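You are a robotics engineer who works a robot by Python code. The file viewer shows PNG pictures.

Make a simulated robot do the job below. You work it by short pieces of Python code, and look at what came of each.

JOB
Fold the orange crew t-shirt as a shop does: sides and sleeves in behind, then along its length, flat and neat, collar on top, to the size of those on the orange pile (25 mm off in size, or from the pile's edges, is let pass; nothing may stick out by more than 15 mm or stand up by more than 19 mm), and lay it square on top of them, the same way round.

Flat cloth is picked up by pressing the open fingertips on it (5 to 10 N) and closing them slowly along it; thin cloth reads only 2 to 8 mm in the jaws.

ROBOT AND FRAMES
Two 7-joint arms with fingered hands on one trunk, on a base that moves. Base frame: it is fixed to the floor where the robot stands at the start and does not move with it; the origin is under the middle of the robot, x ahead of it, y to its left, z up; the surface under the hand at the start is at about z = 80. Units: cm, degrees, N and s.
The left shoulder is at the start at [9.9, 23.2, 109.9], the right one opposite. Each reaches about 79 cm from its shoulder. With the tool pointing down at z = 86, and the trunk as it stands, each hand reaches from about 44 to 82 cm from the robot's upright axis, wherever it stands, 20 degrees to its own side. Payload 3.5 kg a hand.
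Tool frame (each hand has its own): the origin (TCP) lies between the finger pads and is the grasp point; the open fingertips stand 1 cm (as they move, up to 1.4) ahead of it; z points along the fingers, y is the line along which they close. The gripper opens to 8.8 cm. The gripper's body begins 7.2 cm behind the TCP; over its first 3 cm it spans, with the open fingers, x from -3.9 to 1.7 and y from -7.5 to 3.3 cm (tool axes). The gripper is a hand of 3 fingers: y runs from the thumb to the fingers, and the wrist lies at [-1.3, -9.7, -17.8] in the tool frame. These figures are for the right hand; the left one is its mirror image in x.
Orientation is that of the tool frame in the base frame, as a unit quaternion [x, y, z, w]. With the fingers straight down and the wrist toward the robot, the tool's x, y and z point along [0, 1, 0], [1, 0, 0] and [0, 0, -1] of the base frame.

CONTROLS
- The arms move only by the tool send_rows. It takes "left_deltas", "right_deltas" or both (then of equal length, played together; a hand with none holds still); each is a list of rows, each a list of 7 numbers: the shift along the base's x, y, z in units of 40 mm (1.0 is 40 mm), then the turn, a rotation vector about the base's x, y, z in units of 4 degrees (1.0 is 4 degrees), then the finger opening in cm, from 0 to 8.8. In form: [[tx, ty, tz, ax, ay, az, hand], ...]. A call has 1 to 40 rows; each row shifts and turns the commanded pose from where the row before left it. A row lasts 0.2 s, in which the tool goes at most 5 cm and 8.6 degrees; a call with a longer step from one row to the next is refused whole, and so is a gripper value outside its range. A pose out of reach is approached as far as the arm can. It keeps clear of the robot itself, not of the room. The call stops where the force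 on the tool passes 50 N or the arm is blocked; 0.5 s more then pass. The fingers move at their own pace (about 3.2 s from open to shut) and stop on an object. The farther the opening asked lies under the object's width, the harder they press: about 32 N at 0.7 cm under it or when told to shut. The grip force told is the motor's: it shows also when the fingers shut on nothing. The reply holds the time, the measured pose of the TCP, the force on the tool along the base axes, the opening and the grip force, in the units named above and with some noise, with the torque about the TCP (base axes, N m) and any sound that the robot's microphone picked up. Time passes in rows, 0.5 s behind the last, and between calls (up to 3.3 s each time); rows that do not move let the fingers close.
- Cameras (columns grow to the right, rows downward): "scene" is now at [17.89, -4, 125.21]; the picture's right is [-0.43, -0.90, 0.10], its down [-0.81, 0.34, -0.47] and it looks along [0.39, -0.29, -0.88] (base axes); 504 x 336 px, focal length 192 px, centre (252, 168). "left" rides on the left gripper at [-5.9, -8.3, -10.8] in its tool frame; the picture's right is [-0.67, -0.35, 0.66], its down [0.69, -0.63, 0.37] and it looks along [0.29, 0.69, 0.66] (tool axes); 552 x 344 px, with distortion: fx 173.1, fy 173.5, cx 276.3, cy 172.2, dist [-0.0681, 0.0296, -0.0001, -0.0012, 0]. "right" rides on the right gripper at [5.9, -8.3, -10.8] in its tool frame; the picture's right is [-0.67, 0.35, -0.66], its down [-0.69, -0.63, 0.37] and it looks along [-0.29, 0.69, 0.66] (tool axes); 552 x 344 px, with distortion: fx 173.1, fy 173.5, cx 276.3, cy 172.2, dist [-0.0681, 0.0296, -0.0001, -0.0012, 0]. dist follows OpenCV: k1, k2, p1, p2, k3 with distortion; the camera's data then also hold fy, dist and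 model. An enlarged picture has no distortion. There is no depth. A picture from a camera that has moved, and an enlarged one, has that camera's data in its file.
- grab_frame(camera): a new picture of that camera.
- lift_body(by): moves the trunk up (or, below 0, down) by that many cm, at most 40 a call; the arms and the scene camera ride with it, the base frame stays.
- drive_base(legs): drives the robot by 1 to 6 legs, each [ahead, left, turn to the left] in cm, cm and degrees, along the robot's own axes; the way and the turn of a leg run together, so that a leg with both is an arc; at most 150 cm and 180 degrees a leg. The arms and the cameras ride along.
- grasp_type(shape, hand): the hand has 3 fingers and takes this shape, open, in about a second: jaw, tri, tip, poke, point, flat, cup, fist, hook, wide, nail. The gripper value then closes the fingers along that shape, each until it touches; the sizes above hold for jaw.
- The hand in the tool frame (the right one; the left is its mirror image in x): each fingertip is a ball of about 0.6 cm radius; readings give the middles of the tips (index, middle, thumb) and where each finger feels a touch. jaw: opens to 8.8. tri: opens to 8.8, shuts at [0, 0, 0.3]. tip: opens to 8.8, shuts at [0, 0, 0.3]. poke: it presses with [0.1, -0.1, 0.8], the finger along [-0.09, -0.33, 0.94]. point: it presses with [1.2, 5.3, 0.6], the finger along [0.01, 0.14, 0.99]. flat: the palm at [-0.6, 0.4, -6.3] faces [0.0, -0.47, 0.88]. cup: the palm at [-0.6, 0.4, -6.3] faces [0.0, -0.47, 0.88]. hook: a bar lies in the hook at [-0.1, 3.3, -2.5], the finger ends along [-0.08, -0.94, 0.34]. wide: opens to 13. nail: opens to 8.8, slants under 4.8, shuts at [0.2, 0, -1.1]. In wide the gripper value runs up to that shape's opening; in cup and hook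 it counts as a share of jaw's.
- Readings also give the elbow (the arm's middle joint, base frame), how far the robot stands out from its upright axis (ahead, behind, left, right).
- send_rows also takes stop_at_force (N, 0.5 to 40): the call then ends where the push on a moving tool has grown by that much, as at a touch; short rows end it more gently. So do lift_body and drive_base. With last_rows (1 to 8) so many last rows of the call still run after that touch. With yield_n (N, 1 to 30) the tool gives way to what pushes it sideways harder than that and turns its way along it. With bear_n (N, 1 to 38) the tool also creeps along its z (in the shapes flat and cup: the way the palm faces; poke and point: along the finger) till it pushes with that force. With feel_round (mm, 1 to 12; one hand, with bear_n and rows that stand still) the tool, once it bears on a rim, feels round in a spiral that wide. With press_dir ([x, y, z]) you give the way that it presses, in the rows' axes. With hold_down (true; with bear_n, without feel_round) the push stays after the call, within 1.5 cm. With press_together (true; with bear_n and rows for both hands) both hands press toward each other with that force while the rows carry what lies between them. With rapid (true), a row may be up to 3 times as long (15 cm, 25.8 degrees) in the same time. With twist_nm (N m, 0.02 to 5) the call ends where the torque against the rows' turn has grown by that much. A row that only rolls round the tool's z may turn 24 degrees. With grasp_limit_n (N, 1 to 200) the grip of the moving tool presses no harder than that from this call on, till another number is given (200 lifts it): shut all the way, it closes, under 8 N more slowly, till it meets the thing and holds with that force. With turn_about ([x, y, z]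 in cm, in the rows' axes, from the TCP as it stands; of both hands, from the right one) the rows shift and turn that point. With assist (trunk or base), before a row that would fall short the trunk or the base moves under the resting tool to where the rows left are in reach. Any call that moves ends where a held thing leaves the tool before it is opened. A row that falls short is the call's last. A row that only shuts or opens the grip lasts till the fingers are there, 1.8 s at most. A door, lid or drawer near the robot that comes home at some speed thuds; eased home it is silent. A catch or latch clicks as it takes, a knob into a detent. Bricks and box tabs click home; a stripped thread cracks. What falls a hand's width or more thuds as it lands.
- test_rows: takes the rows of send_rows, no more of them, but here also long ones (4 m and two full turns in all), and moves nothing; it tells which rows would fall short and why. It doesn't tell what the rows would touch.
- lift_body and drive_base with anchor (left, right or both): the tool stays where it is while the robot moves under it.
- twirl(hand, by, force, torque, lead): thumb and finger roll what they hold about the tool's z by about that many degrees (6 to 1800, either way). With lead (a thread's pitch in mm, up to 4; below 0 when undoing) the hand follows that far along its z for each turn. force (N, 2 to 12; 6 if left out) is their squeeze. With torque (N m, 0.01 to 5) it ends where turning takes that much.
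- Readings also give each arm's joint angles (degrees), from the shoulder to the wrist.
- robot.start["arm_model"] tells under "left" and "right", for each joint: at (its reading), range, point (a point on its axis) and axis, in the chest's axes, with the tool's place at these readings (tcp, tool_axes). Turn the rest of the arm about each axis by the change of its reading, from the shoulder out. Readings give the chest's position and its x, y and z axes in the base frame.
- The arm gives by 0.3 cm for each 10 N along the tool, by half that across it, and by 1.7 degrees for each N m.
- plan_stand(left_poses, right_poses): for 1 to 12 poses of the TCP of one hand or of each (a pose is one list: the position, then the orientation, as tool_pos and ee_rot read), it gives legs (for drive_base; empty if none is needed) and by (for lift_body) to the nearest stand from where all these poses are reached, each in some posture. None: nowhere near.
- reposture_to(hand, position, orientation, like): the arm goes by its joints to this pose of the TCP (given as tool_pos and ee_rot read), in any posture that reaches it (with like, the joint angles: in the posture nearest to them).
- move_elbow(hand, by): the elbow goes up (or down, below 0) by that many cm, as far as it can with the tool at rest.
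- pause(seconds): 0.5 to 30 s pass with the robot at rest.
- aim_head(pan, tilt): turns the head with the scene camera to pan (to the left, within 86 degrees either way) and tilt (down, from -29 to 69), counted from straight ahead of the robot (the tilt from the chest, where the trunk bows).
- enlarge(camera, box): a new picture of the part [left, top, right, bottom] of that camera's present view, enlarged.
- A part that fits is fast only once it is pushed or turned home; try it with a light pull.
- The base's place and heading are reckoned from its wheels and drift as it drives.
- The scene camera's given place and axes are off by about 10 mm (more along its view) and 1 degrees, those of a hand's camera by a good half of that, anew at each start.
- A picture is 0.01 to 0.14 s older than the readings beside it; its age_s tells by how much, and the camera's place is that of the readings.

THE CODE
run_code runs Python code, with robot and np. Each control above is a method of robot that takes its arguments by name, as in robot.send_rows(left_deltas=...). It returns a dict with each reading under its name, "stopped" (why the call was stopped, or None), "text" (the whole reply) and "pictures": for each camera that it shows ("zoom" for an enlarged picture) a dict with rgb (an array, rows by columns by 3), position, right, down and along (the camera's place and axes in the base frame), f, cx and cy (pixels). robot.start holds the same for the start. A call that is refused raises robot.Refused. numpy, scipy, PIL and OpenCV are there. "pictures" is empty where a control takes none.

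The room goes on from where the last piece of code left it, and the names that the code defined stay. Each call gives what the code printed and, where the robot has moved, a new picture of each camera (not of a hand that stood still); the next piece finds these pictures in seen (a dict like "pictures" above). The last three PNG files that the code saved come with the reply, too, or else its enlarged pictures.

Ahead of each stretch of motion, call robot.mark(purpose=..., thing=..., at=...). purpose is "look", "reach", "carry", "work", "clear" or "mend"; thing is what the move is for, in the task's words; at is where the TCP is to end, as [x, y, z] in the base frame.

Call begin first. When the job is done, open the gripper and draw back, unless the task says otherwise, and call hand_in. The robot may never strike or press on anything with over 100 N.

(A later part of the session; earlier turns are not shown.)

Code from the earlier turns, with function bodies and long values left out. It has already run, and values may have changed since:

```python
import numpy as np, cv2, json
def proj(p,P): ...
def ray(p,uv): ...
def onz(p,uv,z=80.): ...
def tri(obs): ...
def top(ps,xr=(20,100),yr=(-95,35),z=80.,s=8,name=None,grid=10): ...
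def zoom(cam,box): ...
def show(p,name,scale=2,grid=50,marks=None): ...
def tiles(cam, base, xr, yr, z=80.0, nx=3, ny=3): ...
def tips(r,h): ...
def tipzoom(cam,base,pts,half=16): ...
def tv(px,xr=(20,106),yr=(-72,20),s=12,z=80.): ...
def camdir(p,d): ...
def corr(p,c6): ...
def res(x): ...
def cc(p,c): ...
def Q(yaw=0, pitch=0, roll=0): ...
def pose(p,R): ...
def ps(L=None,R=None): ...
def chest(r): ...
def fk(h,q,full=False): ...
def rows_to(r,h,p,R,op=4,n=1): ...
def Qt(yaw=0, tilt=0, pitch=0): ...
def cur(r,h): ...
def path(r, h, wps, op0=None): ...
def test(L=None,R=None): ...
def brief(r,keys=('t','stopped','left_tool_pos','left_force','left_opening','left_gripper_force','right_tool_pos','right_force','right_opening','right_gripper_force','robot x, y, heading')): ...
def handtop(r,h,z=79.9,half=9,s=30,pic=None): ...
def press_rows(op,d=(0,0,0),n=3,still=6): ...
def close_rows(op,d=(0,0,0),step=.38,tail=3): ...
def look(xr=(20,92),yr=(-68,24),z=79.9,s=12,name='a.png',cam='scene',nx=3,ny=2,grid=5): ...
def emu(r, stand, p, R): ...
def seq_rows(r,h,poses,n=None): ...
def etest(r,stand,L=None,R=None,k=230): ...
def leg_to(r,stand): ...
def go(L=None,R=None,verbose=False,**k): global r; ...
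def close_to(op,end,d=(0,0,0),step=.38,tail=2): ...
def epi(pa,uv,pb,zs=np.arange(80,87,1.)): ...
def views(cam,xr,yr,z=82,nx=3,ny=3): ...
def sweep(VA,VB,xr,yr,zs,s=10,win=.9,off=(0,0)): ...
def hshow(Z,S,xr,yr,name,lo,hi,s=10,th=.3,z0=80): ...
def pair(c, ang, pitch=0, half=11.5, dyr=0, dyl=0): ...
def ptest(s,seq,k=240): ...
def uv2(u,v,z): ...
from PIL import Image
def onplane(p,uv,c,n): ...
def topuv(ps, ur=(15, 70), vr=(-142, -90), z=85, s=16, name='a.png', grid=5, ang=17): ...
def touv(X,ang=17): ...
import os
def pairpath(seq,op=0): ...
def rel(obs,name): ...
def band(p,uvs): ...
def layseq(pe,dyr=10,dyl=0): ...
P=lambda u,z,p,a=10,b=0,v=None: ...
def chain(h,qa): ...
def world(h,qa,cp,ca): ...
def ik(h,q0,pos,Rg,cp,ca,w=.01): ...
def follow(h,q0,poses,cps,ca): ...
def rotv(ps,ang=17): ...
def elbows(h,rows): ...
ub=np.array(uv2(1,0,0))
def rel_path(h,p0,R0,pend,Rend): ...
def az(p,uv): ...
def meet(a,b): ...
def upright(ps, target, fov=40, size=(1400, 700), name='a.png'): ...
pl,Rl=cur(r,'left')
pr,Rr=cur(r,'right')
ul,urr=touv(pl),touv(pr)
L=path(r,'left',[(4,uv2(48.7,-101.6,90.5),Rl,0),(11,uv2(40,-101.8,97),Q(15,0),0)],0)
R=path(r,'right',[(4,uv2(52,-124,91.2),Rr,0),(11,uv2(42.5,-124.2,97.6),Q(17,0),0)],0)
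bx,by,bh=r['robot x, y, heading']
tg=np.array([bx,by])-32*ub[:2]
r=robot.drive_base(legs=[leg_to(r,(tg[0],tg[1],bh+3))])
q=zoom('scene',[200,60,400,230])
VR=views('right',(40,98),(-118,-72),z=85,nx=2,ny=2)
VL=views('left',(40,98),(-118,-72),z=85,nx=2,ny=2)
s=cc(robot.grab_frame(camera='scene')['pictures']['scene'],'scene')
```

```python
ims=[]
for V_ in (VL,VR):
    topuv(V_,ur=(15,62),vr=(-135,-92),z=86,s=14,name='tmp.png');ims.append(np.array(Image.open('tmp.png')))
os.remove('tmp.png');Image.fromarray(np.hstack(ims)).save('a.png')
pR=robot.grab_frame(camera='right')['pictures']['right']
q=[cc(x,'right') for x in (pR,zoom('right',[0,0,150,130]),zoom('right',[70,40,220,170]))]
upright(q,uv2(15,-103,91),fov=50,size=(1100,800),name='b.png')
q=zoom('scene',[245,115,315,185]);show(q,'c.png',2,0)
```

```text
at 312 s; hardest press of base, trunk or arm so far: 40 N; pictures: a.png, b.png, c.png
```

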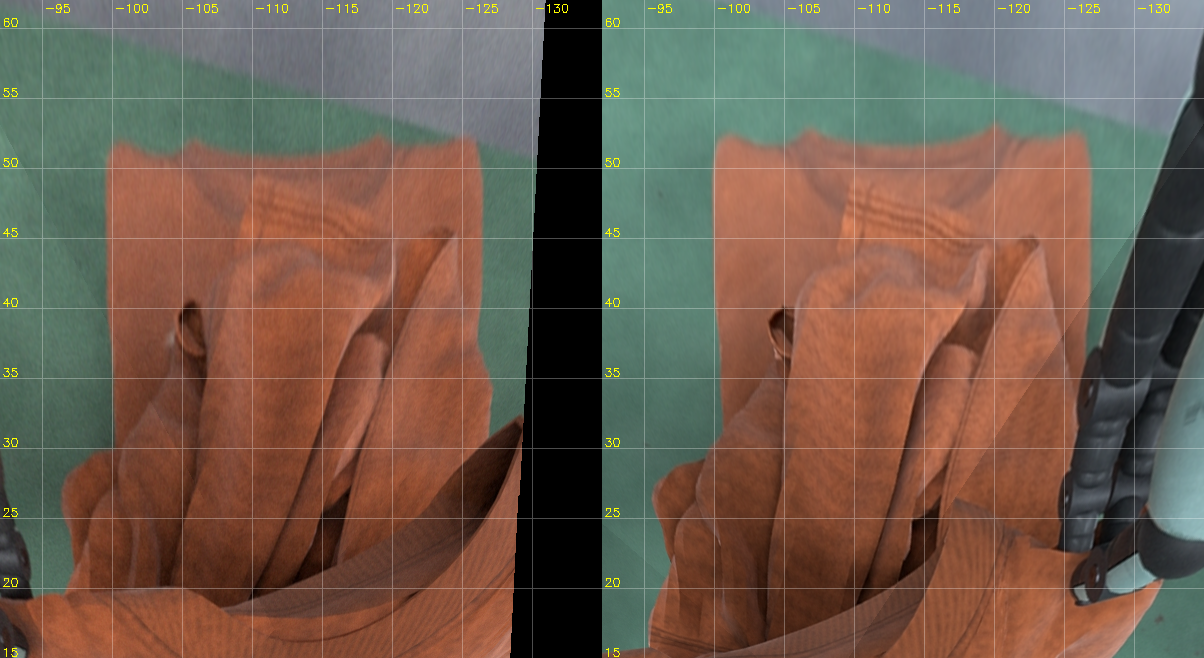

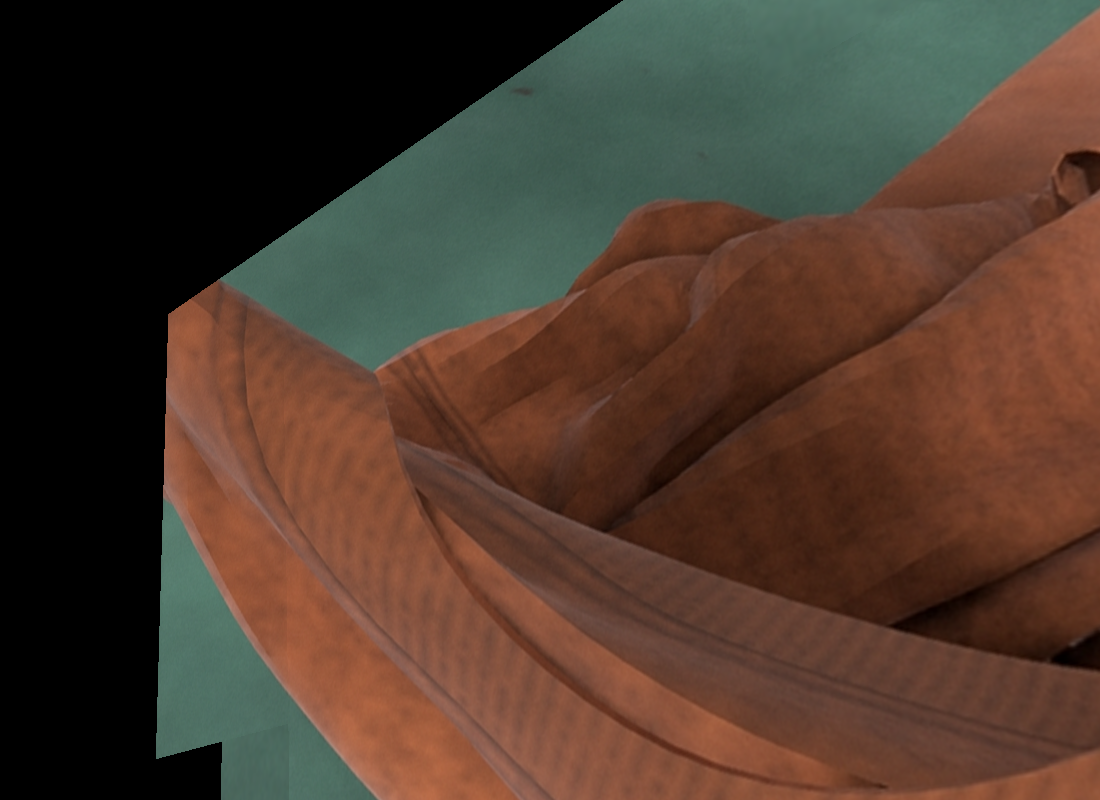

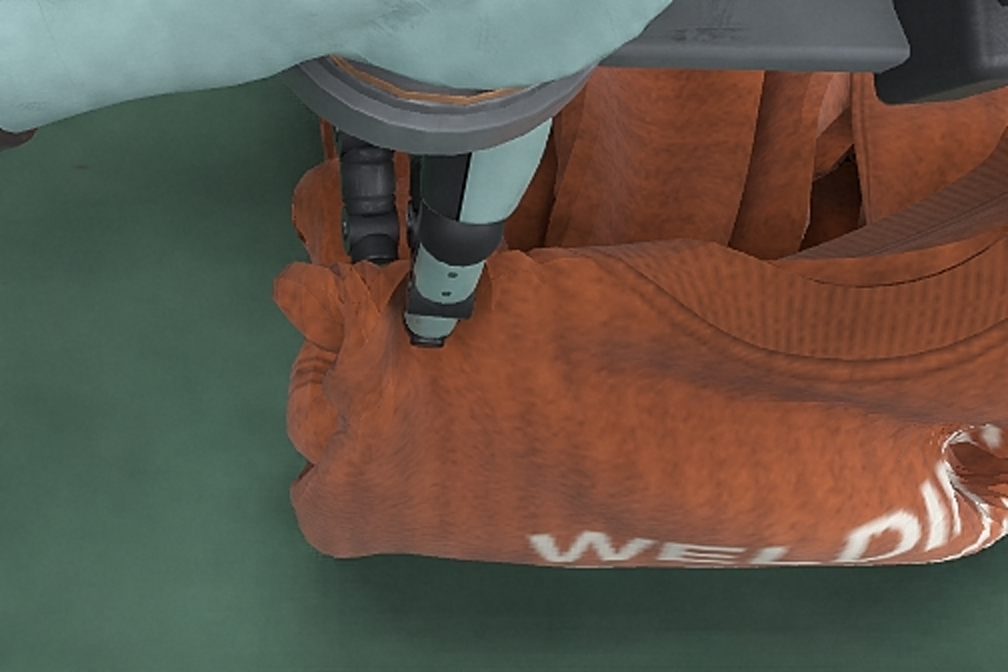

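```python
robot.mark(purpose='mend',thing='orange t-shirt, lifted to hang',at=[46,-112,124])
r=robot.lift_body(by=27);brief(r);print(r['chest position'],r['left_elbow'],r['right_elbow'],r['trunk travel left (down, up)'])
q=zoom('scene',[170,100,420,336]);show(q,'a.png',2,0)
```

```text
t: 315.4 | stopped: None | left_tool_pos: [36.77, -92.07, 123.54] | left_force: [1.2, -0.7, -2.3] | left_opening: 0.78 | left_gripper_force: 12.1 | right_tool_pos: [46.83, -112.19, 124.4] | right_force: [-1.4, -1.1, -1.3] | right_opening: 0.9 | right_gripper_force: 12.4 | robot x, y, heading: [-19.0, -100.16, 8.7]
[-21.07, -100.9, 134.06] [10.3, -70.5, 139.4] [16.2, -133.5, 134.1] [-41.5, 4.0]
at 315 s; hardest press of base, trunk or arm so far: 40 N; pictures: scene, right, left, a.png
```

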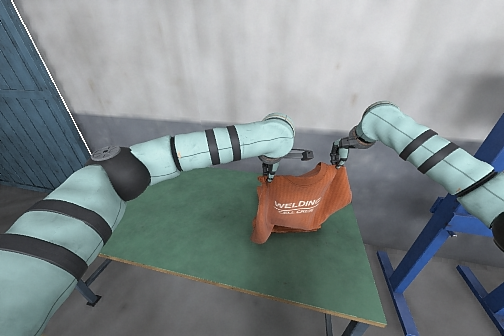

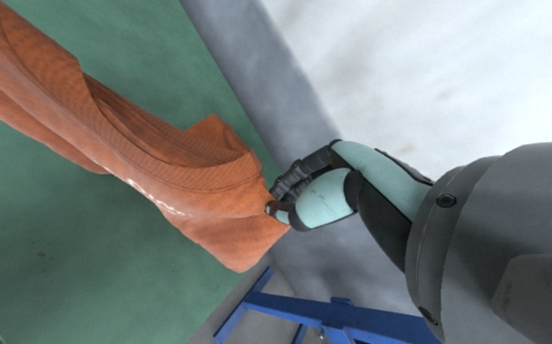

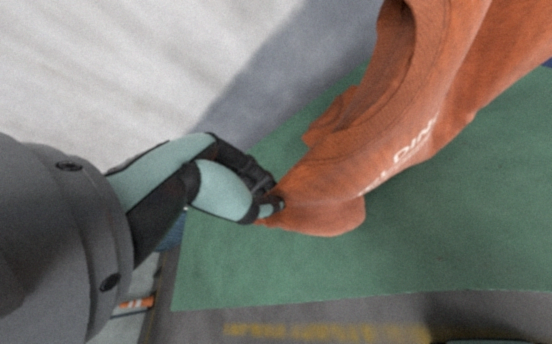

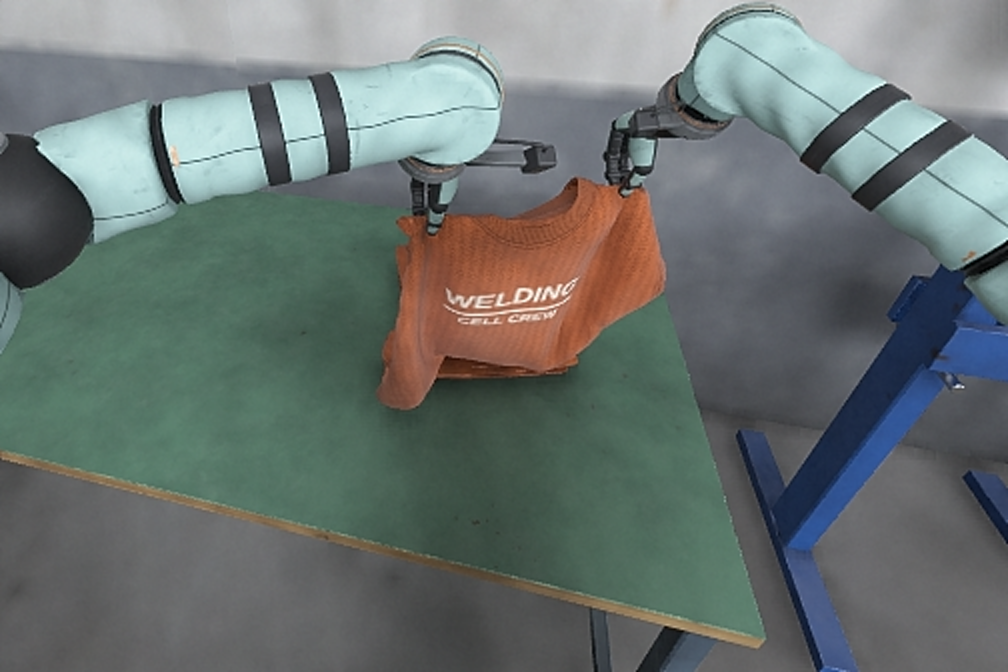

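```python
TH=80.;dd=np.array([np.cos(np.radians(TH)),np.sin(np.radians(TH)),0]);nn=np.array([-dd[1],dd[0],0])
C0=np.array([52,-59,0.]);HALF=11.3
def S_(a,b,z): return C0+a*dd+b*nn+[0,0,z]
def ptest2(stand,dz,seq,k=200):
    # emulate a lower trunk by raising the poses (bow not counted)
    ptest(stand,[tuple((np.array(p)-[0,0,dz],Rg) for p,Rg in q) for q in seq],k)
seq=[pair(S_(36,0,128),TH,45,HALF),pair(S_(24,0,110),TH,40,HALF),pair(S_(10,0,93),TH,35,HALF),pair(S_(0,0,83),TH,30,HALF)]
for st in [(4,-82,50),(6,-84,50),(4,-80,58),(6,-78,42),(8,-86,55),(2,-78,50)]:
    ptest2(st,-18,seq)
```

```text
(4, -82, 50) ['left hand would fall short: row 10, 40 (row 10: the arm is stretched; short by 3.0 cm and 5.0 degrees; no clear posture reaches the last pose from here; it does with the base -7.1 cm ahead and -7.1 to', 'right hand would fall short: row 6, 7, 8, 9, 10 (row 6: the arm is stretched; short by 1.1 cm and 2.0 degrees; another posture of the arm reaches the last pose; with assist the robot looks for a place']
(6, -84, 50) ['left hand would fall short: row 10 (row 10: the arm is stretched; short by 1.3 cm and 2.0 degrees; another posture of the arm reaches the last pose; with assist the robot looks for a place from which ', 'right hand would fall short: row 6, 7, 8, 9, 10 (row 6: the arm is stretched; short by 1.2 cm and 2.0 degrees; another posture of the arm reaches the last pose; with assist the robot looks for a place']
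(4, -80, 58) ['left hand would fall short: row 8, 9, 10, 36, 37, 38, 39, 40 (row 8: the arm is stretched; short by 0.9 cm and 2.0 degrees; no clear posture reaches the last pose from here; it does with the base -7.1', 'right hand would fall short: row 8, 9, 10 (row 8: the arm is stretched; short by 1.2 cm and 2.0 degrees; another posture of the arm reaches the last pose; with assist the robot looks for a place from ']
(6, -78, 42) ["left hand would fall short: row 37, 38, 39, 40 (row 37: the arm would meet the robot's body; short by 1.4 cm and 0.0 degrees; no clear posture reaches the last pose from here; it does with the base -7", 'right hand would fall short: row 7, 8, 9, 10 (row 7: the arm is stretched; short by 2.8 cm and 4.0 degrees; another posture of the arm reaches the last pose; with assist the robot looks for a place fr']
(8, -86, 55) ['left hand would fall short: row 9, 10 (row 9: the arm is stretched; short by 0.5 cm and 1.0 degrees; another posture of the arm reaches the last pose; with assist the robot looks for a place from whic', 'right hand would fall short: row 7, 8, 9, 10 (row 7: the arm is stretched; short by 2.8 cm and 4.0 degrees; another posture of the arm reaches the last pose; with assist the robot looks for a place fr']
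(2, -78, 50) ['left hand would fall short: row 9, 10, 35, 36, 37, 38, 39, 40 (row 9: the arm is stretched; short by 0.8 cm and 1.0 degrees; no clear posture reaches the last pose from here; it does with the base -7.', 'right hand would fall short: row 7, 8, 9, 10 (row 7: the arm is stretched; short by 2.2 cm and 3.0 degrees; another posture of the arm reaches the last pose; with assist the robot looks for a place fr']
at 316 s; hardest press of base, trunk or arm so far: 40 N; pictures: scene
```

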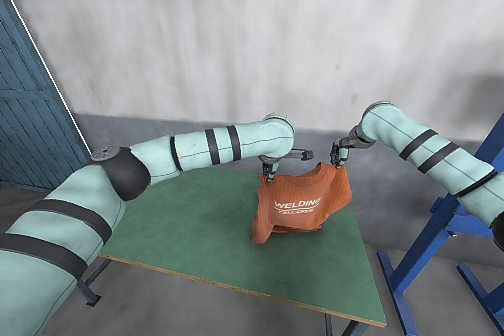

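```python
C0=np.array([51,-58,0.]);B2=(1,-94,52);B1=(1+30*dd[0],-94+30*dd[1],52)
carry=pair(S_(10,0,128),TH,25,HALF)
carry=((carry[0][0],carry[0][1]),(carry[1][0]+[0,0,1.2],carry[1][1]))
now=tuple(emu(r,B2,*q) for q in carry);print(now[0][0],now[1][0])
L,R=pairpath([(14,now)]);test(L,R)
ptest2(B2,-24,[pair(S_(10,0,104),TH,25,HALF),pair(S_(4,0,92),TH,25,HALF),pair(S_(0,0,83),TH,25,HALF)])
print(B1,leg_to(r,B1))
```

```text
[ 43.34269087 -93.21478212 128.        ] [  56.84901919 -111.33491168  129.2       ]
sep 22.5 22.6
every row is in reach
left fingertips at the last pose, as now bent (base frame): [[44.2, -93.0, 128.3], [43.5, -91.9, 128.3], [43.0, -93.6, 127.9]]
right fingertips at the last pose, as now bent (base frame): [[57.0, -110.4, 129.5], [58.0, -111.6, 129.6], [56.3, -111.6, 129.2]]
(1, -94, 52) ['every row is in reach']
(np.float64(6.209445330007912), np.float64(-64.45576740963375), 52) [40.758299550447745, 18.510653976737537, 43.3]
at 316 s; hardest press of base, trunk or arm so far: 40 N; pictures: scene
```

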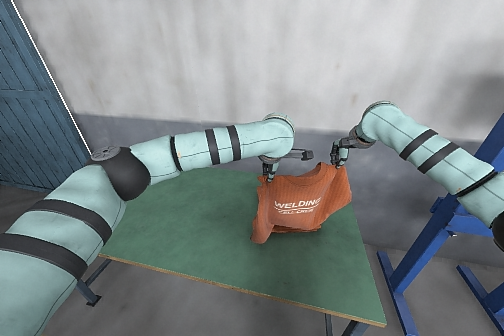

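```python
robot.mark(purpose='mend',thing='orange t-shirt, to the free table',at=list(map(float,S_(40,-HALF,129))))
if go(L,R,grasp_limit_n=12):
    r=robot.drive_base(legs=[leg_to(r,(5.2,-65,51))]);brief(r);print(r.get('cut short'))
q=zoom('scene',[170,100,420,336]);show(q,'a.png',2,0)
```

```text
t: 320.2 | stopped: None | left_tool_pos: [43.34, -93.31, 128.21] | left_force: [0.7, 0.0, -3.0] | left_opening: 0.77 | left_gripper_force: 12.1 | right_tool_pos: [56.71, -111.45, 129.33] | right_force: [-0.1, -1.1, -0.8] | right_opening: 0.88 | right_gripper_force: 11.9 | robot x, y, heading: [-19.0, -100.16, 8.7]
t: 326.8 | stopped: stopped in leg 1: the robot was blocked (the scanner: something stands in the base's way); the commanded pose is now the measured one | left_tool_pos: [52.59, -39.36, 128.21] | left_force: [-0.3, -0.7, -2.2] | left_opening: 0.7 | left_gripper_force: 12.1 | right_tool_pos: [73.25, -48.31, 129.36] | right_force: [-0.6, 0.3, -1.7] | right_opening: 0.86 | right_gripper_force: 12.5 | robot x, y, heading: [2.55, -76.49, 38.4]
None
at 327 s; hardest press of base, trunk or arm so far: 40 N; pictures: scene, right, left, a.png
```

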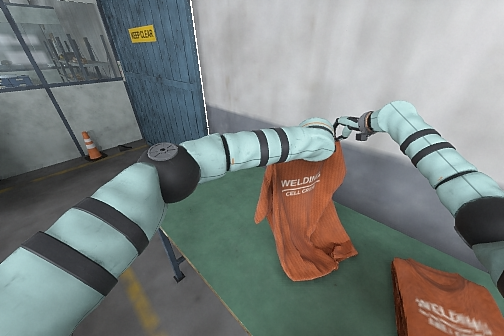

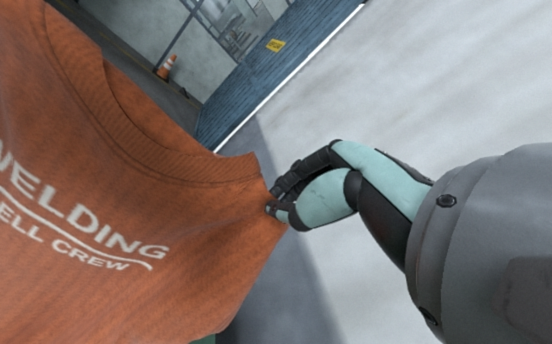

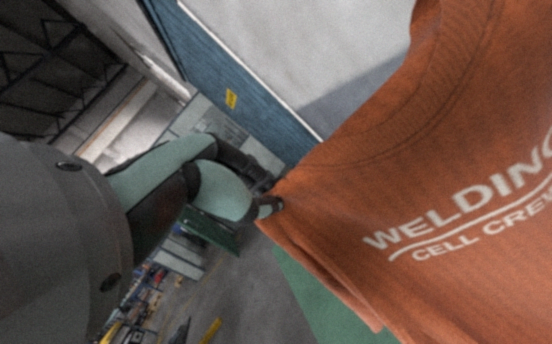

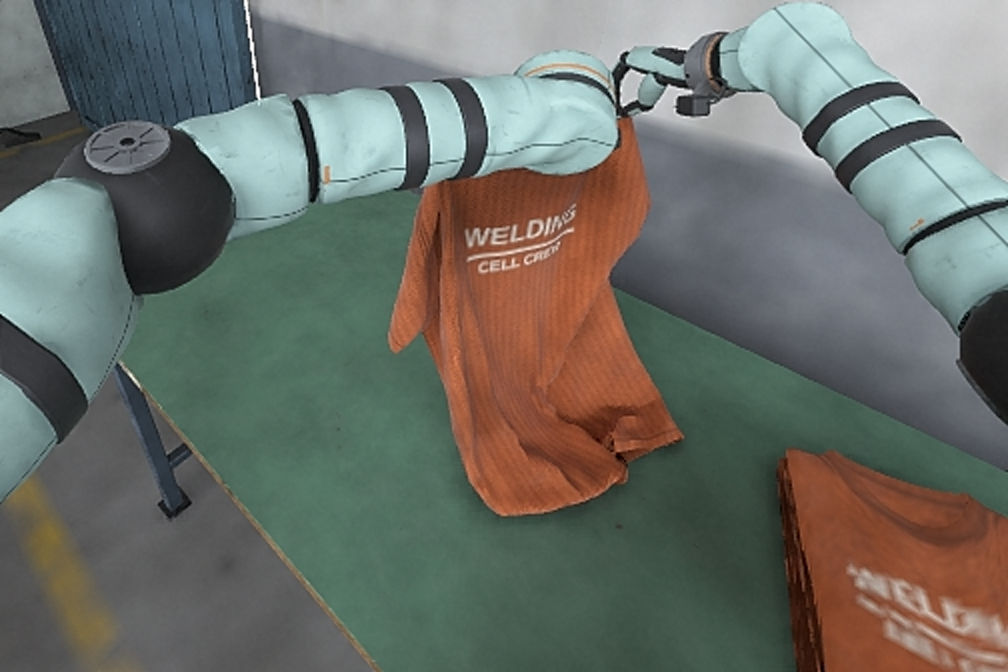

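```python
def relpair(stand,ahead,left,z,yaw,pitch,dzr=1.2):
    a=np.radians(stand[2]);c=[stand[0]+ahead*np.cos(a)-left*np.sin(a),stand[1]+ahead*np.sin(a)+left*np.cos(a),z]
    q=pair(c,stand[2]+yaw,pitch,HALF);return (q[0],(q[1][0]+[0,0,dzr],q[1][1]))
st=r['robot x, y, heading']
for ah,z,pit in [(66,151,50),(68,151,58),(64,152,45)]:
    L,R=pairpath([(14,relpair(st,ah,-8,z,30,pit))]);print(ah,z,pit,[l[:200] for l in robot.test_rows(left_deltas=L,right_deltas=R)['text'].split('\n') if 'fingertips' not in l])
print(relpair((-2,-40,50),66,-8,151,30,50)[0][0],relpair((-2,-40,50),66,-8,151,30,50)[1][0],S_(66,0,0))
```

```text
sep 22.5 22.6
66 151 50 ['every row is in reach']
sep 22.5 22.6
68 151 58 ['every row is in reach']
sep 22.5 22.6
64 152 45 ['every row is in reach']
[ 35.42401018   7.37885678 151.        ] [ 57.68066539   3.45440796 152.2       ] [62.46077973  6.9973117   0.        ]
at 327 s; hardest press of base, trunk or arm so far: 40 N; pictures: scene
```

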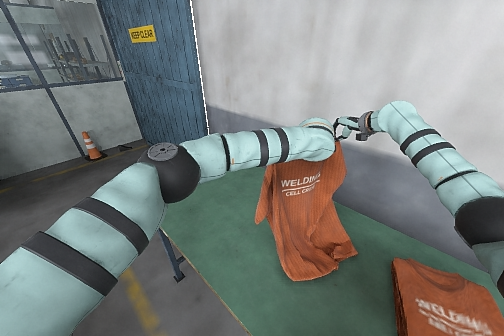

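```python
TH=84.;dd=np.array([np.cos(np.radians(TH)),np.sin(np.radians(TH)),0]);nn=np.array([-dd[1],dd[0],0]);C0=np.array([53,-58,0.])
for ah,lf,z,pit in [(67,-13,151,50),(66,-12,151,55),(65,-12,151,55)]:
    q=relpair(st,ah,lf,z,44,pit)
    L,R=pairpath([(16,q)]);t=[l[:200] for l in robot.test_rows(left_deltas=L,right_deltas=R)['text'].split('\n') if 'fingertips' not in l];print(ah,z,pit,t)
    if t==['every row is in reach']: break
else: raise SystemExit
robot.mark(purpose='mend',thing='orange t-shirt, to be laid face down',at=list(map(float,S_(68,-HALF,152))))
if go(L,R,grasp_limit_n=12):
    a=np.radians(40);off=np.array([ah*np.cos(a)-lf*np.sin(a),ah*np.sin(a)+lf*np.cos(a)]);tg=S_(69,0,0)[:2]-off;print(tg)
    r=robot.drive_base(legs=[leg_to(r,(min(tg[0],-1),tg[1],40))]);brief(r);print(r.get('cut short'))
q=zoom('scene',[150,60,420,336]);show(q,'a.png',2,0)
```

```text
sep 22.4 22.6
67 151 50 ["left hand would fall short: row 11, 12, 13, 14, 15 (row 11: the arm would meet the robot's body; short by 2.0 cm and 2.0 degrees; no clear posture reaches the last pose from here; it does with the bas", 'right hand would fall short: row 9, 10, 11, 12, 13, 14, 15 (row 9: the arm is stretched; short by 1.2 cm and 1.0 degrees; no clear posture reaches the last pose from here; it does with the base 10.0 c']
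sep 22.4 22.6
66 151 55 ["left hand would fall short: row 12, 13, 14, 15 (row 12: the arm would meet the robot's body; short by 0.3 cm and 0.0 degrees; no clear posture reaches the last pose from here; it does with the base 0.", 'right hand would fall short: row 11, 12, 13, 14, 16 (row 11: the arm is stretched; short by 1.0 cm and 1.0 degrees; no clear posture reaches the last pose from here; it does with the base 10.0 cm ahea']
sep 22.4 22.6
65 151 55 ["left hand would fall short: row 13, 14, 15 (row 13: the arm would meet the robot's body; short by 0.6 cm and 1.0 degrees; no clear posture reaches the last pose from here; it does with the base 0.0 cm", 'right hand would fall short: row 13, 14, 16 (row 13: the arm is stretched; short by 1.1 cm and 2.0 degrees; no clear posture reaches the last pose from here; it does with the base 10.0 cm ahead and 0.']
Traceback (most recent call last):
  File "code144", line 6, in <module>
    else: raise SystemExit
          ^^^^^^^^^^^^^^^^
SystemExit
at 327 s; hardest press of base, trunk or arm so far: 40 N; pictures: scene
```

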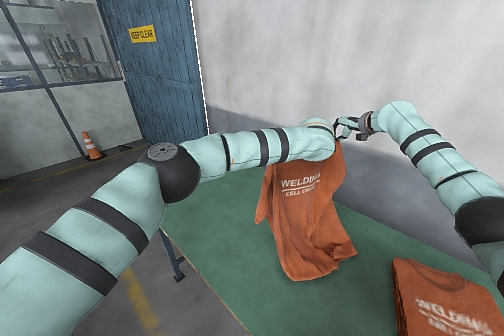

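```python
def relpair(stand,ahead,left,z,yaw,pitch,dzr=1.2,dyl=0,dyr=0):
    a=np.radians(stand[2]);c=[stand[0]+ahead*np.cos(a)-left*np.sin(a),stand[1]+ahead*np.sin(a)+left*np.cos(a),z]
    q=pair(c,stand[2]+yaw,pitch,HALF,dyr=dyr,dyl=dyl);return (q[0],(q[1][0]+[0,0,dzr],q[1][1]))
for ah,lf,z,yw,pit,dl,dr in [(68,-10,151,42,50,-15,-20),(69,-10,151,42,50,-15,-25),(68,-12,151,42,50,-18,-25),(70,-8,150,42,50,-15,-25)]:
    q=relpair(st,ah,lf,z,yw,pit,dyl=dl,dyr=dr)
    L,R=pairpath([(16,q)]);t=[l[:120] for l in robot.test_rows(left_deltas=L,right_deltas=R)['text'].split('\n') if 'fingertips' not in l];print(ah,lf,z,pit,t)
```

```text
sep 22.4 22.6
68 -10 151 50 ['every row is in reach']
sep 22.4 22.6
69 -10 151 50 ['every row is in reach']
sep 22.4 22.6
68 -12 151 50 ['every row is in reach']
sep 22.4 22.6
70 -8 150 50 ['every row is in reach']
at 327 s; hardest press of base, trunk or arm so far: 40 N; pictures: scene
```

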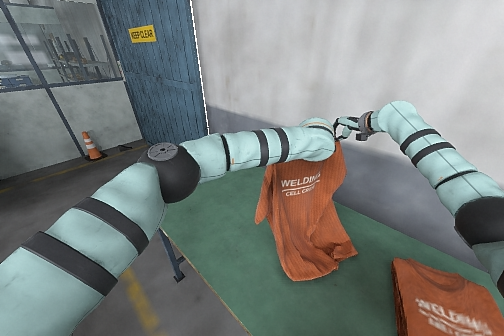

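```python
q=relpair(st,69,-10,151,42,50,dyl=-15,dyr=-25);L,R=pairpath([(16,q)])
robot.mark(purpose='mend',thing='orange t-shirt, to be laid face down',at=list(map(float,S_(68,-HALF,152))))
if go(L,R,grasp_limit_n=12):
    r=robot.drive_base(legs=[leg_to(r,(-2.5,-26,40))]);brief(r);print(r.get('cut short'))
q=zoom('scene',[150,60,420,336]);show(q,'a.png',2,0)
```

```text
sep 22.4 22.6
t: 331.8 | stopped: None | left_tool_pos: [51.58, -39.55, 151.06] | left_force: [0.2, -0.5, -1.1] | left_opening: 0.7 | left_gripper_force: 12.3 | right_tool_pos: [74.01, -43.35, 152.16] | right_force: [0.1, 0.5, 1.1] | right_opening: 0.86 | right_gripper_force: 11.9 | robot x, y, heading: [2.55, -76.49, 38.4]
t: 335.3 | stopped: None | left_tool_pos: [46.0, 11.32, 150.98] | left_force: [1.6, 0.3, -0.7] | left_opening: 0.7 | left_gripper_force: 12.1 | right_tool_pos: [68.46, 7.9, 152.13] | right_force: [-0.6, -1.1, 1.2] | right_opening: 0.86 | right_gripper_force: 11.7 | robot x, y, heading: [-2.45, -26.73, 39.6]
None
at 335 s; hardest press of base, trunk or arm so far: 40 N; pictures: scene, right, left, a.png
```

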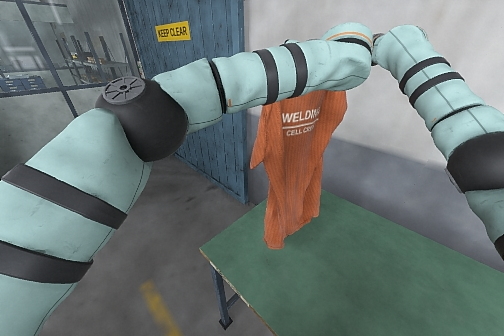

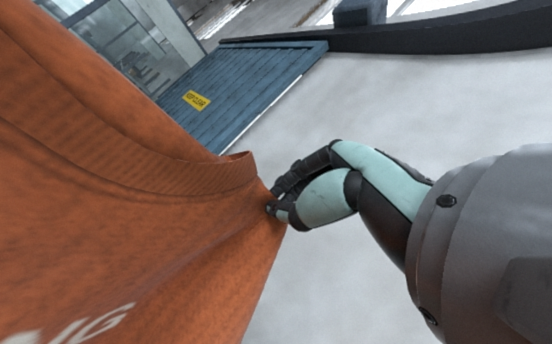

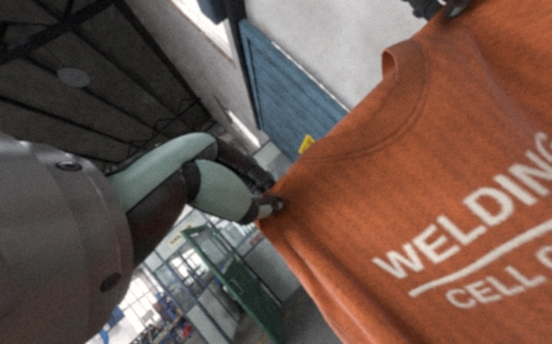

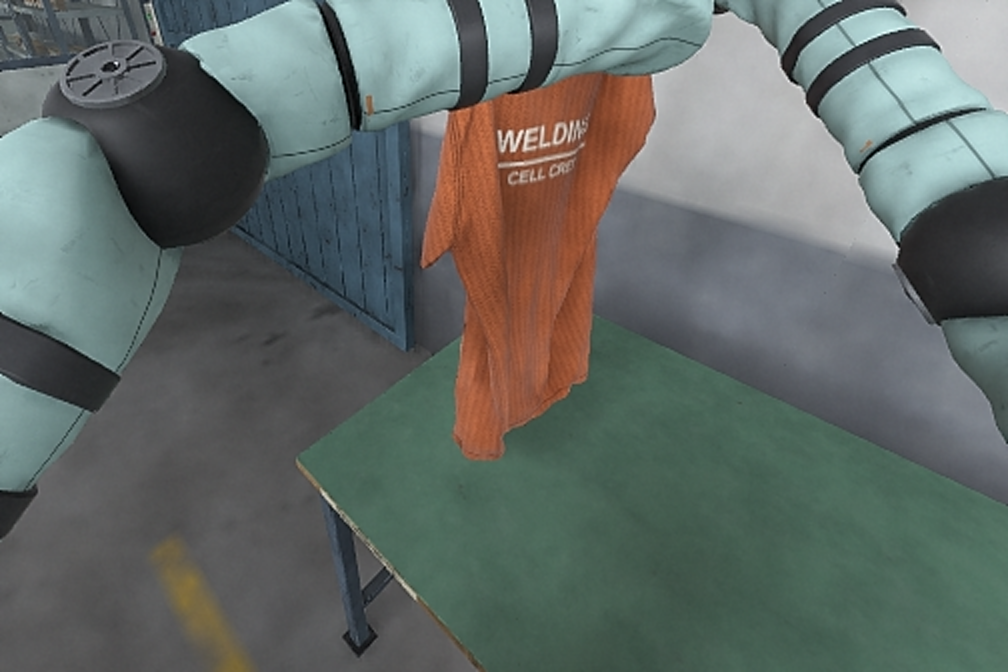

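```python
cm=(cur(r,'left')[0]+cur(r,'right')[0])/2;a0=(cm-C0)@dd;b0=(cm-C0)@nn;print(a0,b0)
bx,by,bh=r['robot x, y, heading']
def PP(a,z,pit,dl=-15,dr=-20,b=0,lead=0):
    q=pair(S_(a,b,z),TH,pit,HALF,dyl=dl,dyr=dr);return (q[0],(q[1][0]-lead*dd,q[1][1]))
for ret in (48,52):
    st2=(bx-ret*dd[0]+2.5,by-ret*dd[1],bh)
    for pit in (35,20):
        ptest2(st2,-26,[PP(a0-ret,109,40),PP(8,95,pit),PP(0,83,pit)],150)
```

```text
67.68178074547113 2.860341784118257
(np.float64(-4.967366236847366), np.float64(-74.46705097767712), 39.6) ["left hand would fall short: row 32, 33, 34, 35, 36, 37, 38, 39 (row 32: the arm would meet the robot's body; short by 1.1 cm and 0.0 degrees; no clear"]
(np.float64(-4.967366236847366), np.float64(-74.46705097767712), 39.6) ["left hand would fall short: row 35, 36, 37, 38, 39 (row 35: the arm would meet the robot's body; short by 1.0 cm and 0.0 degrees; no clear posture rea"]
(np.float64(-5.38548008991798), np.float64(-78.44513855915021), 39.6) ["left hand would fall short: row 36, 37, 38, 39 (row 36: the arm would meet the robot's body; short by 0.6 cm and 0.0 degrees; the last pose is in reac"]
(np.float64(-5.38548008991798), np.float64(-78.44513855915021), 39.6) ['every row is in reach']
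at 339 s; hardest press of base, trunk or arm so far: 40 N; pictures: scene
```

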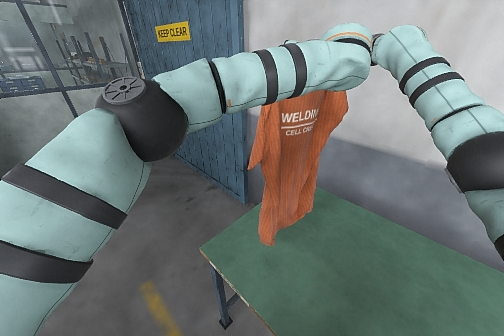

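```python
robot.mark(purpose='mend',thing='orange t-shirt, laid face down',at=list(map(float,S_(15,-HALF,109))))
q=PP(a0-3,135,42,dl=-17,dr=-25,b=2);q=(q[0],(q[1][0]+[0,0,1.2],q[1][1]))
L,R=pairpath([(9,q)])
if go(L,R,grasp_limit_n=12):
    bx,by,bh=r['robot x, y, heading']
    r=robot.drive_base(legs=[leg_to(r,(bx-21*dd[0]+.5,by-21*dd[1],bh))]);brief(r)
    if r['stopped'] is None:
        r=robot.lift_body(by=-25);brief(r);print(r['left_elbow'],r['right_elbow'],r['chest position'])
q=zoom('scene',[120,60,400,300]);show(q,'a.png',2,0)
```

```text
sep 22.6 22.7
t: 342.0 | stopped: None | left_tool_pos: [46.56, 7.43, 134.99] | left_force: [2.0, 1.0, -0.5] | left_opening: 0.7 | left_gripper_force: 11.8 | right_tool_pos: [69.06, 5.15, 136.23] | right_force: [0.3, 0.1, 1.2] | right_opening: 0.86 | right_gripper_force: 12.3 | robot x, y, heading: [-2.45, -26.73, 39.6]
t: 344.3 | stopped: None | left_tool_pos: [44.77, -13.97, 135.11] | left_force: [0.9, 0.6, -1.5] | left_opening: 0.7 | left_gripper_force: 11.7 | right_tool_pos: [67.28, -16.27, 136.33] | right_force: [0.9, 0.0, 0.2] | right_opening: 0.86 | right_gripper_force: 12.1 | robot x, y, heading: [-4.16, -48.01, 39.4]
t: 348.0 | stopped: None | left_tool_pos: [44.59, -13.76, 110.26] | left_force: [1.3, 1.3, -0.7] | left_opening: 0.7 | left_gripper_force: 11.9 | right_tool_pos: [67.09, -16.06, 111.53] | right_force: [0.9, 0.8, 0.0] | right_opening: 0.86 | right_gripper_force: 12.0 | robot x, y, heading: [-4.16, -47.99, 39.4]
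[16.6, -19.5, 98.7] [47.5, -55.0, 102.7] [-1.06, -45.49, 108.33]
at 348 s; hardest press of base, trunk or arm so far: 40 N; pictures: scene, right, left, a.png
```

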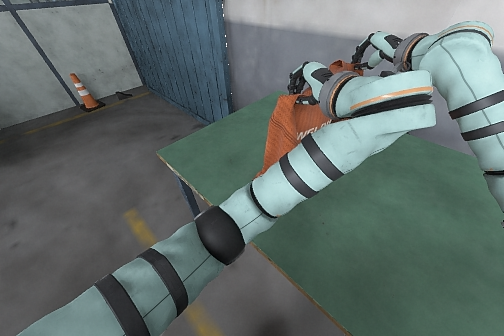

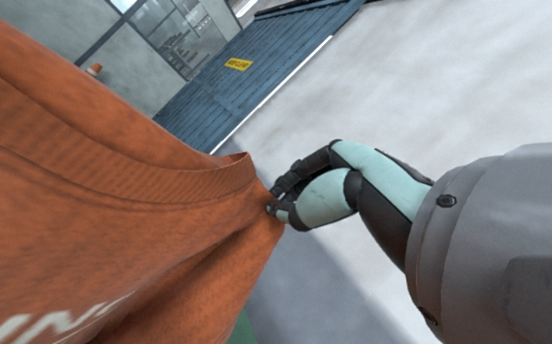

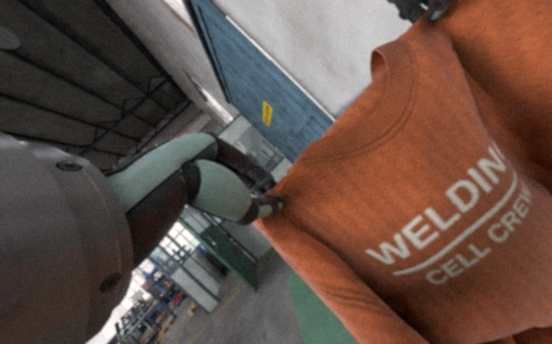

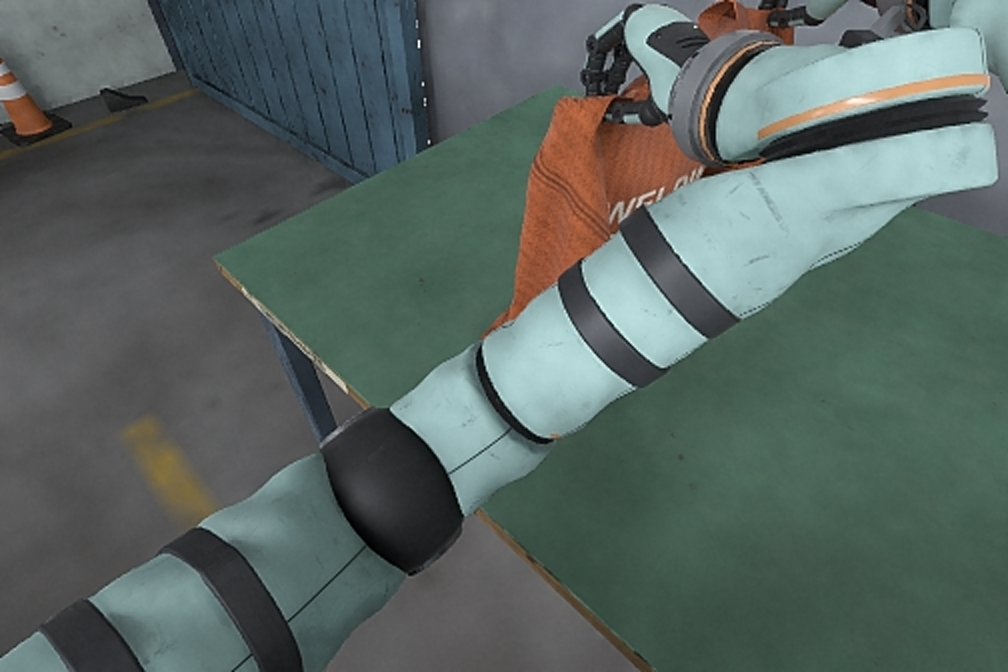

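```python
bx,by,bh=r['robot x, y, heading']
r=robot.drive_base(legs=[leg_to(r,(bx-30*dd[0]+1.5,by-30*dd[1],bh+1))]);brief(r);print(r['left_joint angles'],r['right_joint angles'])
cm=(cur(r,'left')[0]+cur(r,'right')[0])/2;print((cm-C0)@dd,(cm-C0)@nn)
seq=[(8,PP(6,98,20,dl=-18,dr=-15,lead=.6)),(16,PP(-1,85,12,dl=-18,dr=-10,lead=1.2))]
L,R=pairpath(seq);test(L,R);elbows('left',L);elbows('right',R)
```

```text
t: 352.2 | stopped: None | left_tool_pos: [42.25, -42.7, 110.02] | left_force: [1.2, 1.1, -0.3] | left_opening: 0.7 | left_gripper_force: 11.8 | right_tool_pos: [64.78, -44.68, 111.24] | right_force: [-0.3, 0.5, 0.1] | right_opening: 0.62 | right_gripper_force: 11.8 | robot x, y, heading: [-6.4, -77.46, 39.9]
[84.3, -11.3, -25.9, 81.1, 2.7, -135.9, 98.3] [74.8, 46.5, -18.7, 79.2, 62.4, -55.3, 27.0]
14.285440481302835 0.9836235332454598
sep 22.6 22.6
every row is in reach
left fingertips at the last pose, as now bent (base frame): [[42.5, -57.2, 84.9], [41.3, -56.6, 84.9], [41.6, -58.3, 84.8]]
right fingertips at the last pose, as now bent (base frame): [[63.7, -60.4, 84.9], [65.1, -60.9, 85.0], [63.7, -61.7, 84.8]]
left lowest elbow [ 11.7 -54.6  92.6] lowest wrist [ 35.1 -69.3 100.4]
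right lowest elbow [ 43.2 -96.   95.6] lowest wrist [ 61.6 -74.4 100.4]
at 352 s; hardest press of base, trunk or arm so far: 40 N; pictures: scene, right, left
```

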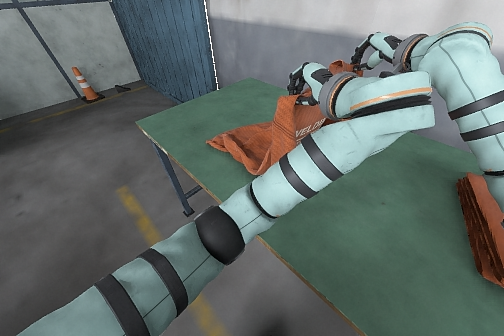

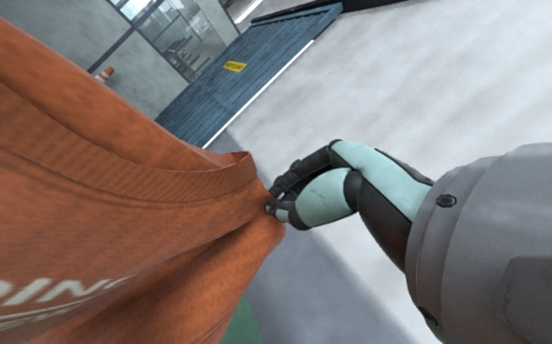

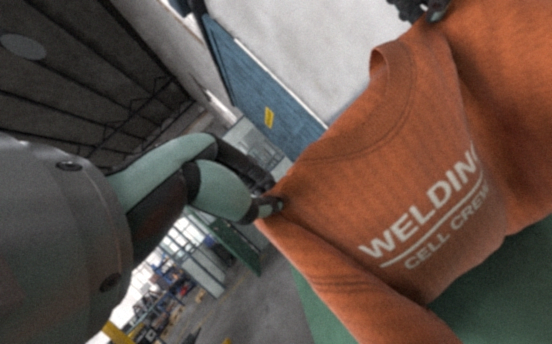

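```python
L,R=pairpath([(9,PP(4.5,96,16,dl=-18,dr=-10,lead=.6))])
robot.mark(purpose='mend',thing='orange t-shirt, laid face down',at=list(map(float,S_(-1,-HALF,84))))
go(L,R,grasp_limit_n=12);print(r['left_elbow'],r['right_elbow'])
q=zoom('scene',[170,80,440,280]);show(q,'a.png',2,0)
```

```text
sep 22.6 22.6
NOT SENT left hand would fall short: row 8, 9 (row 8: the arm would meet the robot's body; short by 1.5 cm and 3.0 degrees; another posture of the arm reaches the last pose; with assist the robot looks for a place from which the rows are in reach)
left fingertips at the last pose, as now bent (base frame): [[43.1, -51.7, 95.9], [41.9, -51.1, 96.0], [42.2, -52.7, 95.8]]
right fingertips at the last pose, as now bent (base frame): [[64.4, -54.3, 95.9], [65.8, -54.8, 96.0], [64.4, -55.6, 95.8]]
[14.2, -48.9, 98.7] [45.5, -83.9, 102.7]
at 353 s; hardest press of base, trunk or arm so far: 40 N; pictures: scene, a.png
```

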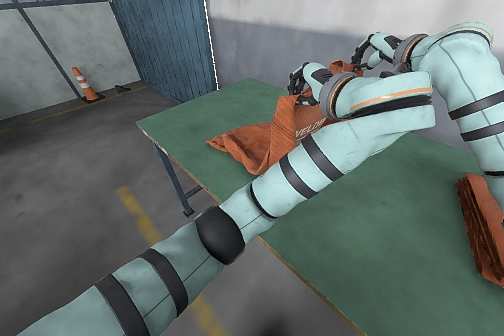

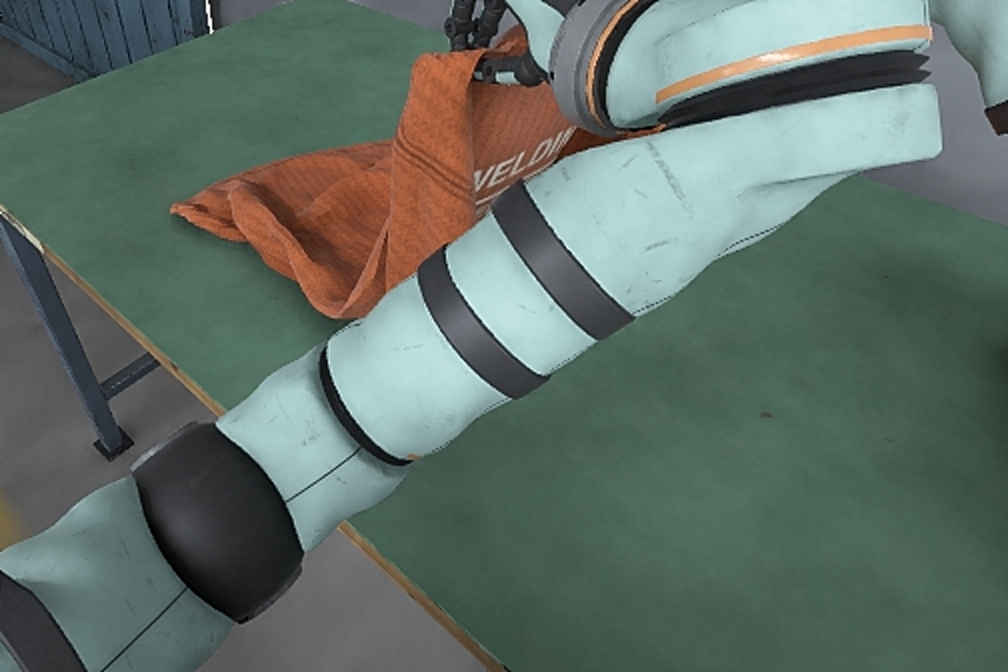

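```python
r=robot.move_elbow(hand='left',by=16);print(r['left_elbow'],r['left_joint angles'],r['left_tool_pos'],r['left_opening'])
r=robot.move_elbow(hand='right',by=8);print(r['right_elbow'],r['right_joint angles'],r['right_opening'])
seq=[(8,PP(5,97,18,dl=-18,dr=-12,lead=.6)),(16,PP(-2,85,12,dl=-18,dr=-10,lead=1.2))]
L,R=pairpath(seq);test(L,R);elbows('left',L);elbows('right',R)
s=cc(robot.grab_frame(camera='scene')['pictures']['scene'],'scene');print(onz(s,(207,142),80.3))
```

```text
[14.1, -42.4, 105.1] [96.0, 4.8, -46.3, 81.5, 57.0, -164.7, 141.1] [42.3, -42.67, 110.04] 0.7
[46.6, -88.2, 110.4] [87.6, 62.6, -51.0, 80.1, 64.8, -36.5, 41.6] 0.62
sep 22.6 22.6
left hand would fall short: row 7, 8, 9, 10, 11, 12, 13, 14, 15, 16 (row 7: the arm would meet the robot's body; short by 0.9 cm and 1.0 degrees; another posture of the arm reaches the last pose; with assist the robot looks for a place from which the rows are in reach)
left fingertips at the last pose, as now bent (base frame): [[42.3, -58.2, 84.9], [41.2, -57.6, 84.9], [41.4, -59.2, 84.8]]
right fingertips at the last pose, as now bent (base frame): [[63.6, -61.3, 84.8], [65.1, -61.8, 84.9], [63.7, -62.6, 84.7]]
left lowest elbow [ 12.1 -54.6  93.1] lowest wrist [ 35.  -70.3 100.4]
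right lowest elbow [ 45.  -98.6 104.2] lowest wrist [ 61.5 -75.4 100.4]
[40.13107232 -5.03170546 80.3       ]
at 359 s; hardest press of base, trunk or arm so far: 40 N; pictures: scene
```

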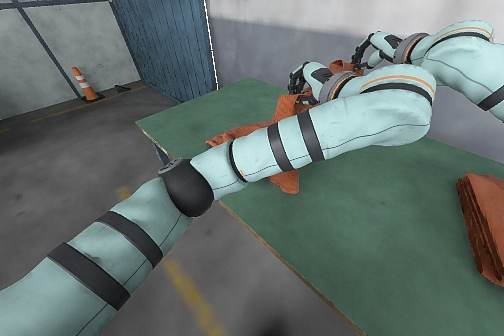

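```python
for dl,pit in [(-34,20),(-44,20),(-34,30),(-25,30)]:
    seq=[(12,PP(11,94,pit,dl=dl,dr=-12,lead=.6)),(20,PP(7,84,pit-8,dl=dl,dr=-10,lead=1.2))]
    L,R=pairpath(seq);print(dl,pit,[l[:150] for l in robot.test_rows(left_deltas=L,right_deltas=R)['text'].split('\n') if 'fingertips' not in l]);elbows('left',L)
```

```text
sep 22.6 22.6
-34 20 ['every row is in reach']
left lowest elbow [ 11.  -40.9  96.6] lowest wrist [ 33.1 -59.1  99.4]
sep 22.6 22.6
-44 20 ['every row is in reach']
left lowest elbow [ 10.  -38.5  97.2] lowest wrist [ 31.6 -57.4  99.4]
sep 22.6 22.6
-34 30 ['every row is in reach']
left lowest elbow [ 11.1 -40.7  97. ] lowest wrist [ 31.5 -61.   96.9]
sep 22.6 22.6
-25 30 ['every row is in reach']
left lowest elbow [ 11.9 -43.5  96.1] lowest wrist [ 33.4 -62.6  96.9]
at 359 s; hardest press of base, trunk or arm so far: 40 N; pictures: scene
```

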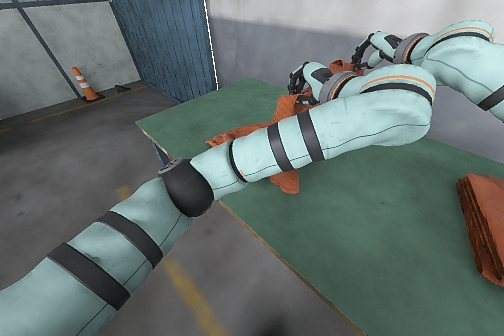

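```python
robot.mark(purpose='mend',thing='orange t-shirt, laid face down',at=list(map(float,S_(-5,-HALF,84))))
L,R=pairpath([(10,PP(11,94,22,dl=-32,dr=-10,lead=.6))])
if go(L,R,grasp_limit_n=12):
    print(r['left_elbow'],r['right_elbow'])
    bx,by,bh=r['robot x, y, heading']
    r=robot.drive_base(legs=[leg_to(r,(bx-12.5*dd[0]+1,by-12.5*dd[1],bh))]);brief(r)
    cm=(cur(r,'left')[0]+cur(r,'right')[0])/2;a1=(cm-C0)@dd;print(a1,(cm-C0)@nn)
    L,R=pairpath([(9,PP(a1-4,83.5,16,dl=-32,dr=-10,lead=1.2))]);elbows('left',L);elbows('right',R)
    if min(r['left_elbow'][2],r['right_elbow'][2])>94: go(L,R,grasp_limit_n=12);print(r['left_elbow'],r['right_elbow'])
T=look(xr=(20,100),yr=(-80,25),z=80.5,s=10,name='a.png')
```

```text
sep 22.6 22.6
t: 361.7 | stopped: None | left_tool_pos: [42.96, -45.88, 93.95] | left_force: [1.3, -0.2, -0.3] | left_opening: 0.7 | left_gripper_force: 11.9 | right_tool_pos: [65.32, -48.78, 93.98] | right_force: [0.6, 1.2, 1.1] | right_opening: 0.62 | right_gripper_force: 12.7 | robot x, y, heading: [-6.4, -77.45, 39.9]
[11.3, -38.6, 100.8] [46.5, -88.7, 105.7]
t: 363.6 | stopped: None | left_tool_pos: [42.82, -58.37, 93.95] | left_force: [-0.5, 1.1, 0.2] | left_opening: 0.7 | left_gripper_force: 11.9 | right_tool_pos: [65.17, -61.3, 93.96] | right_force: [-0.7, 0.5, -1.0] | right_opening: 0.62 | right_gripper_force: 12.3 | robot x, y, heading: [-6.46, -89.93, 40.2]
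-1.7209418570494597 -1.18135901598758
sep 22.5 22.6
left lowest elbow [ 10.5 -53.3  96.1] lowest wrist [ 31.4 -72.9  97.9]
right lowest elbow [  45.8 -104.2  101.9] lowest wrist [ 60.8 -80.1  97.9]
t: 366.7 | stopped: None | left_tool_pos: [41.11, -62.54, 83.53] | left_force: [2.0, 0.1, -0.2] | left_opening: 0.7 | left_gripper_force: 12.3 | right_tool_pos: [63.53, -66.06, 83.5] | right_force: [-0.1, 0.8, 1.1] | right_opening: 0.62 | right_gripper_force: 11.4 | robot x, y, heading: [-6.46, -89.92, 40.2]
[10.3, -53.3, 95.9] [45.6, -104.7, 102.0]
at 367 s; hardest press of base, trunk or arm so far: 40 N; pictures: scene, right, left, a.png
```

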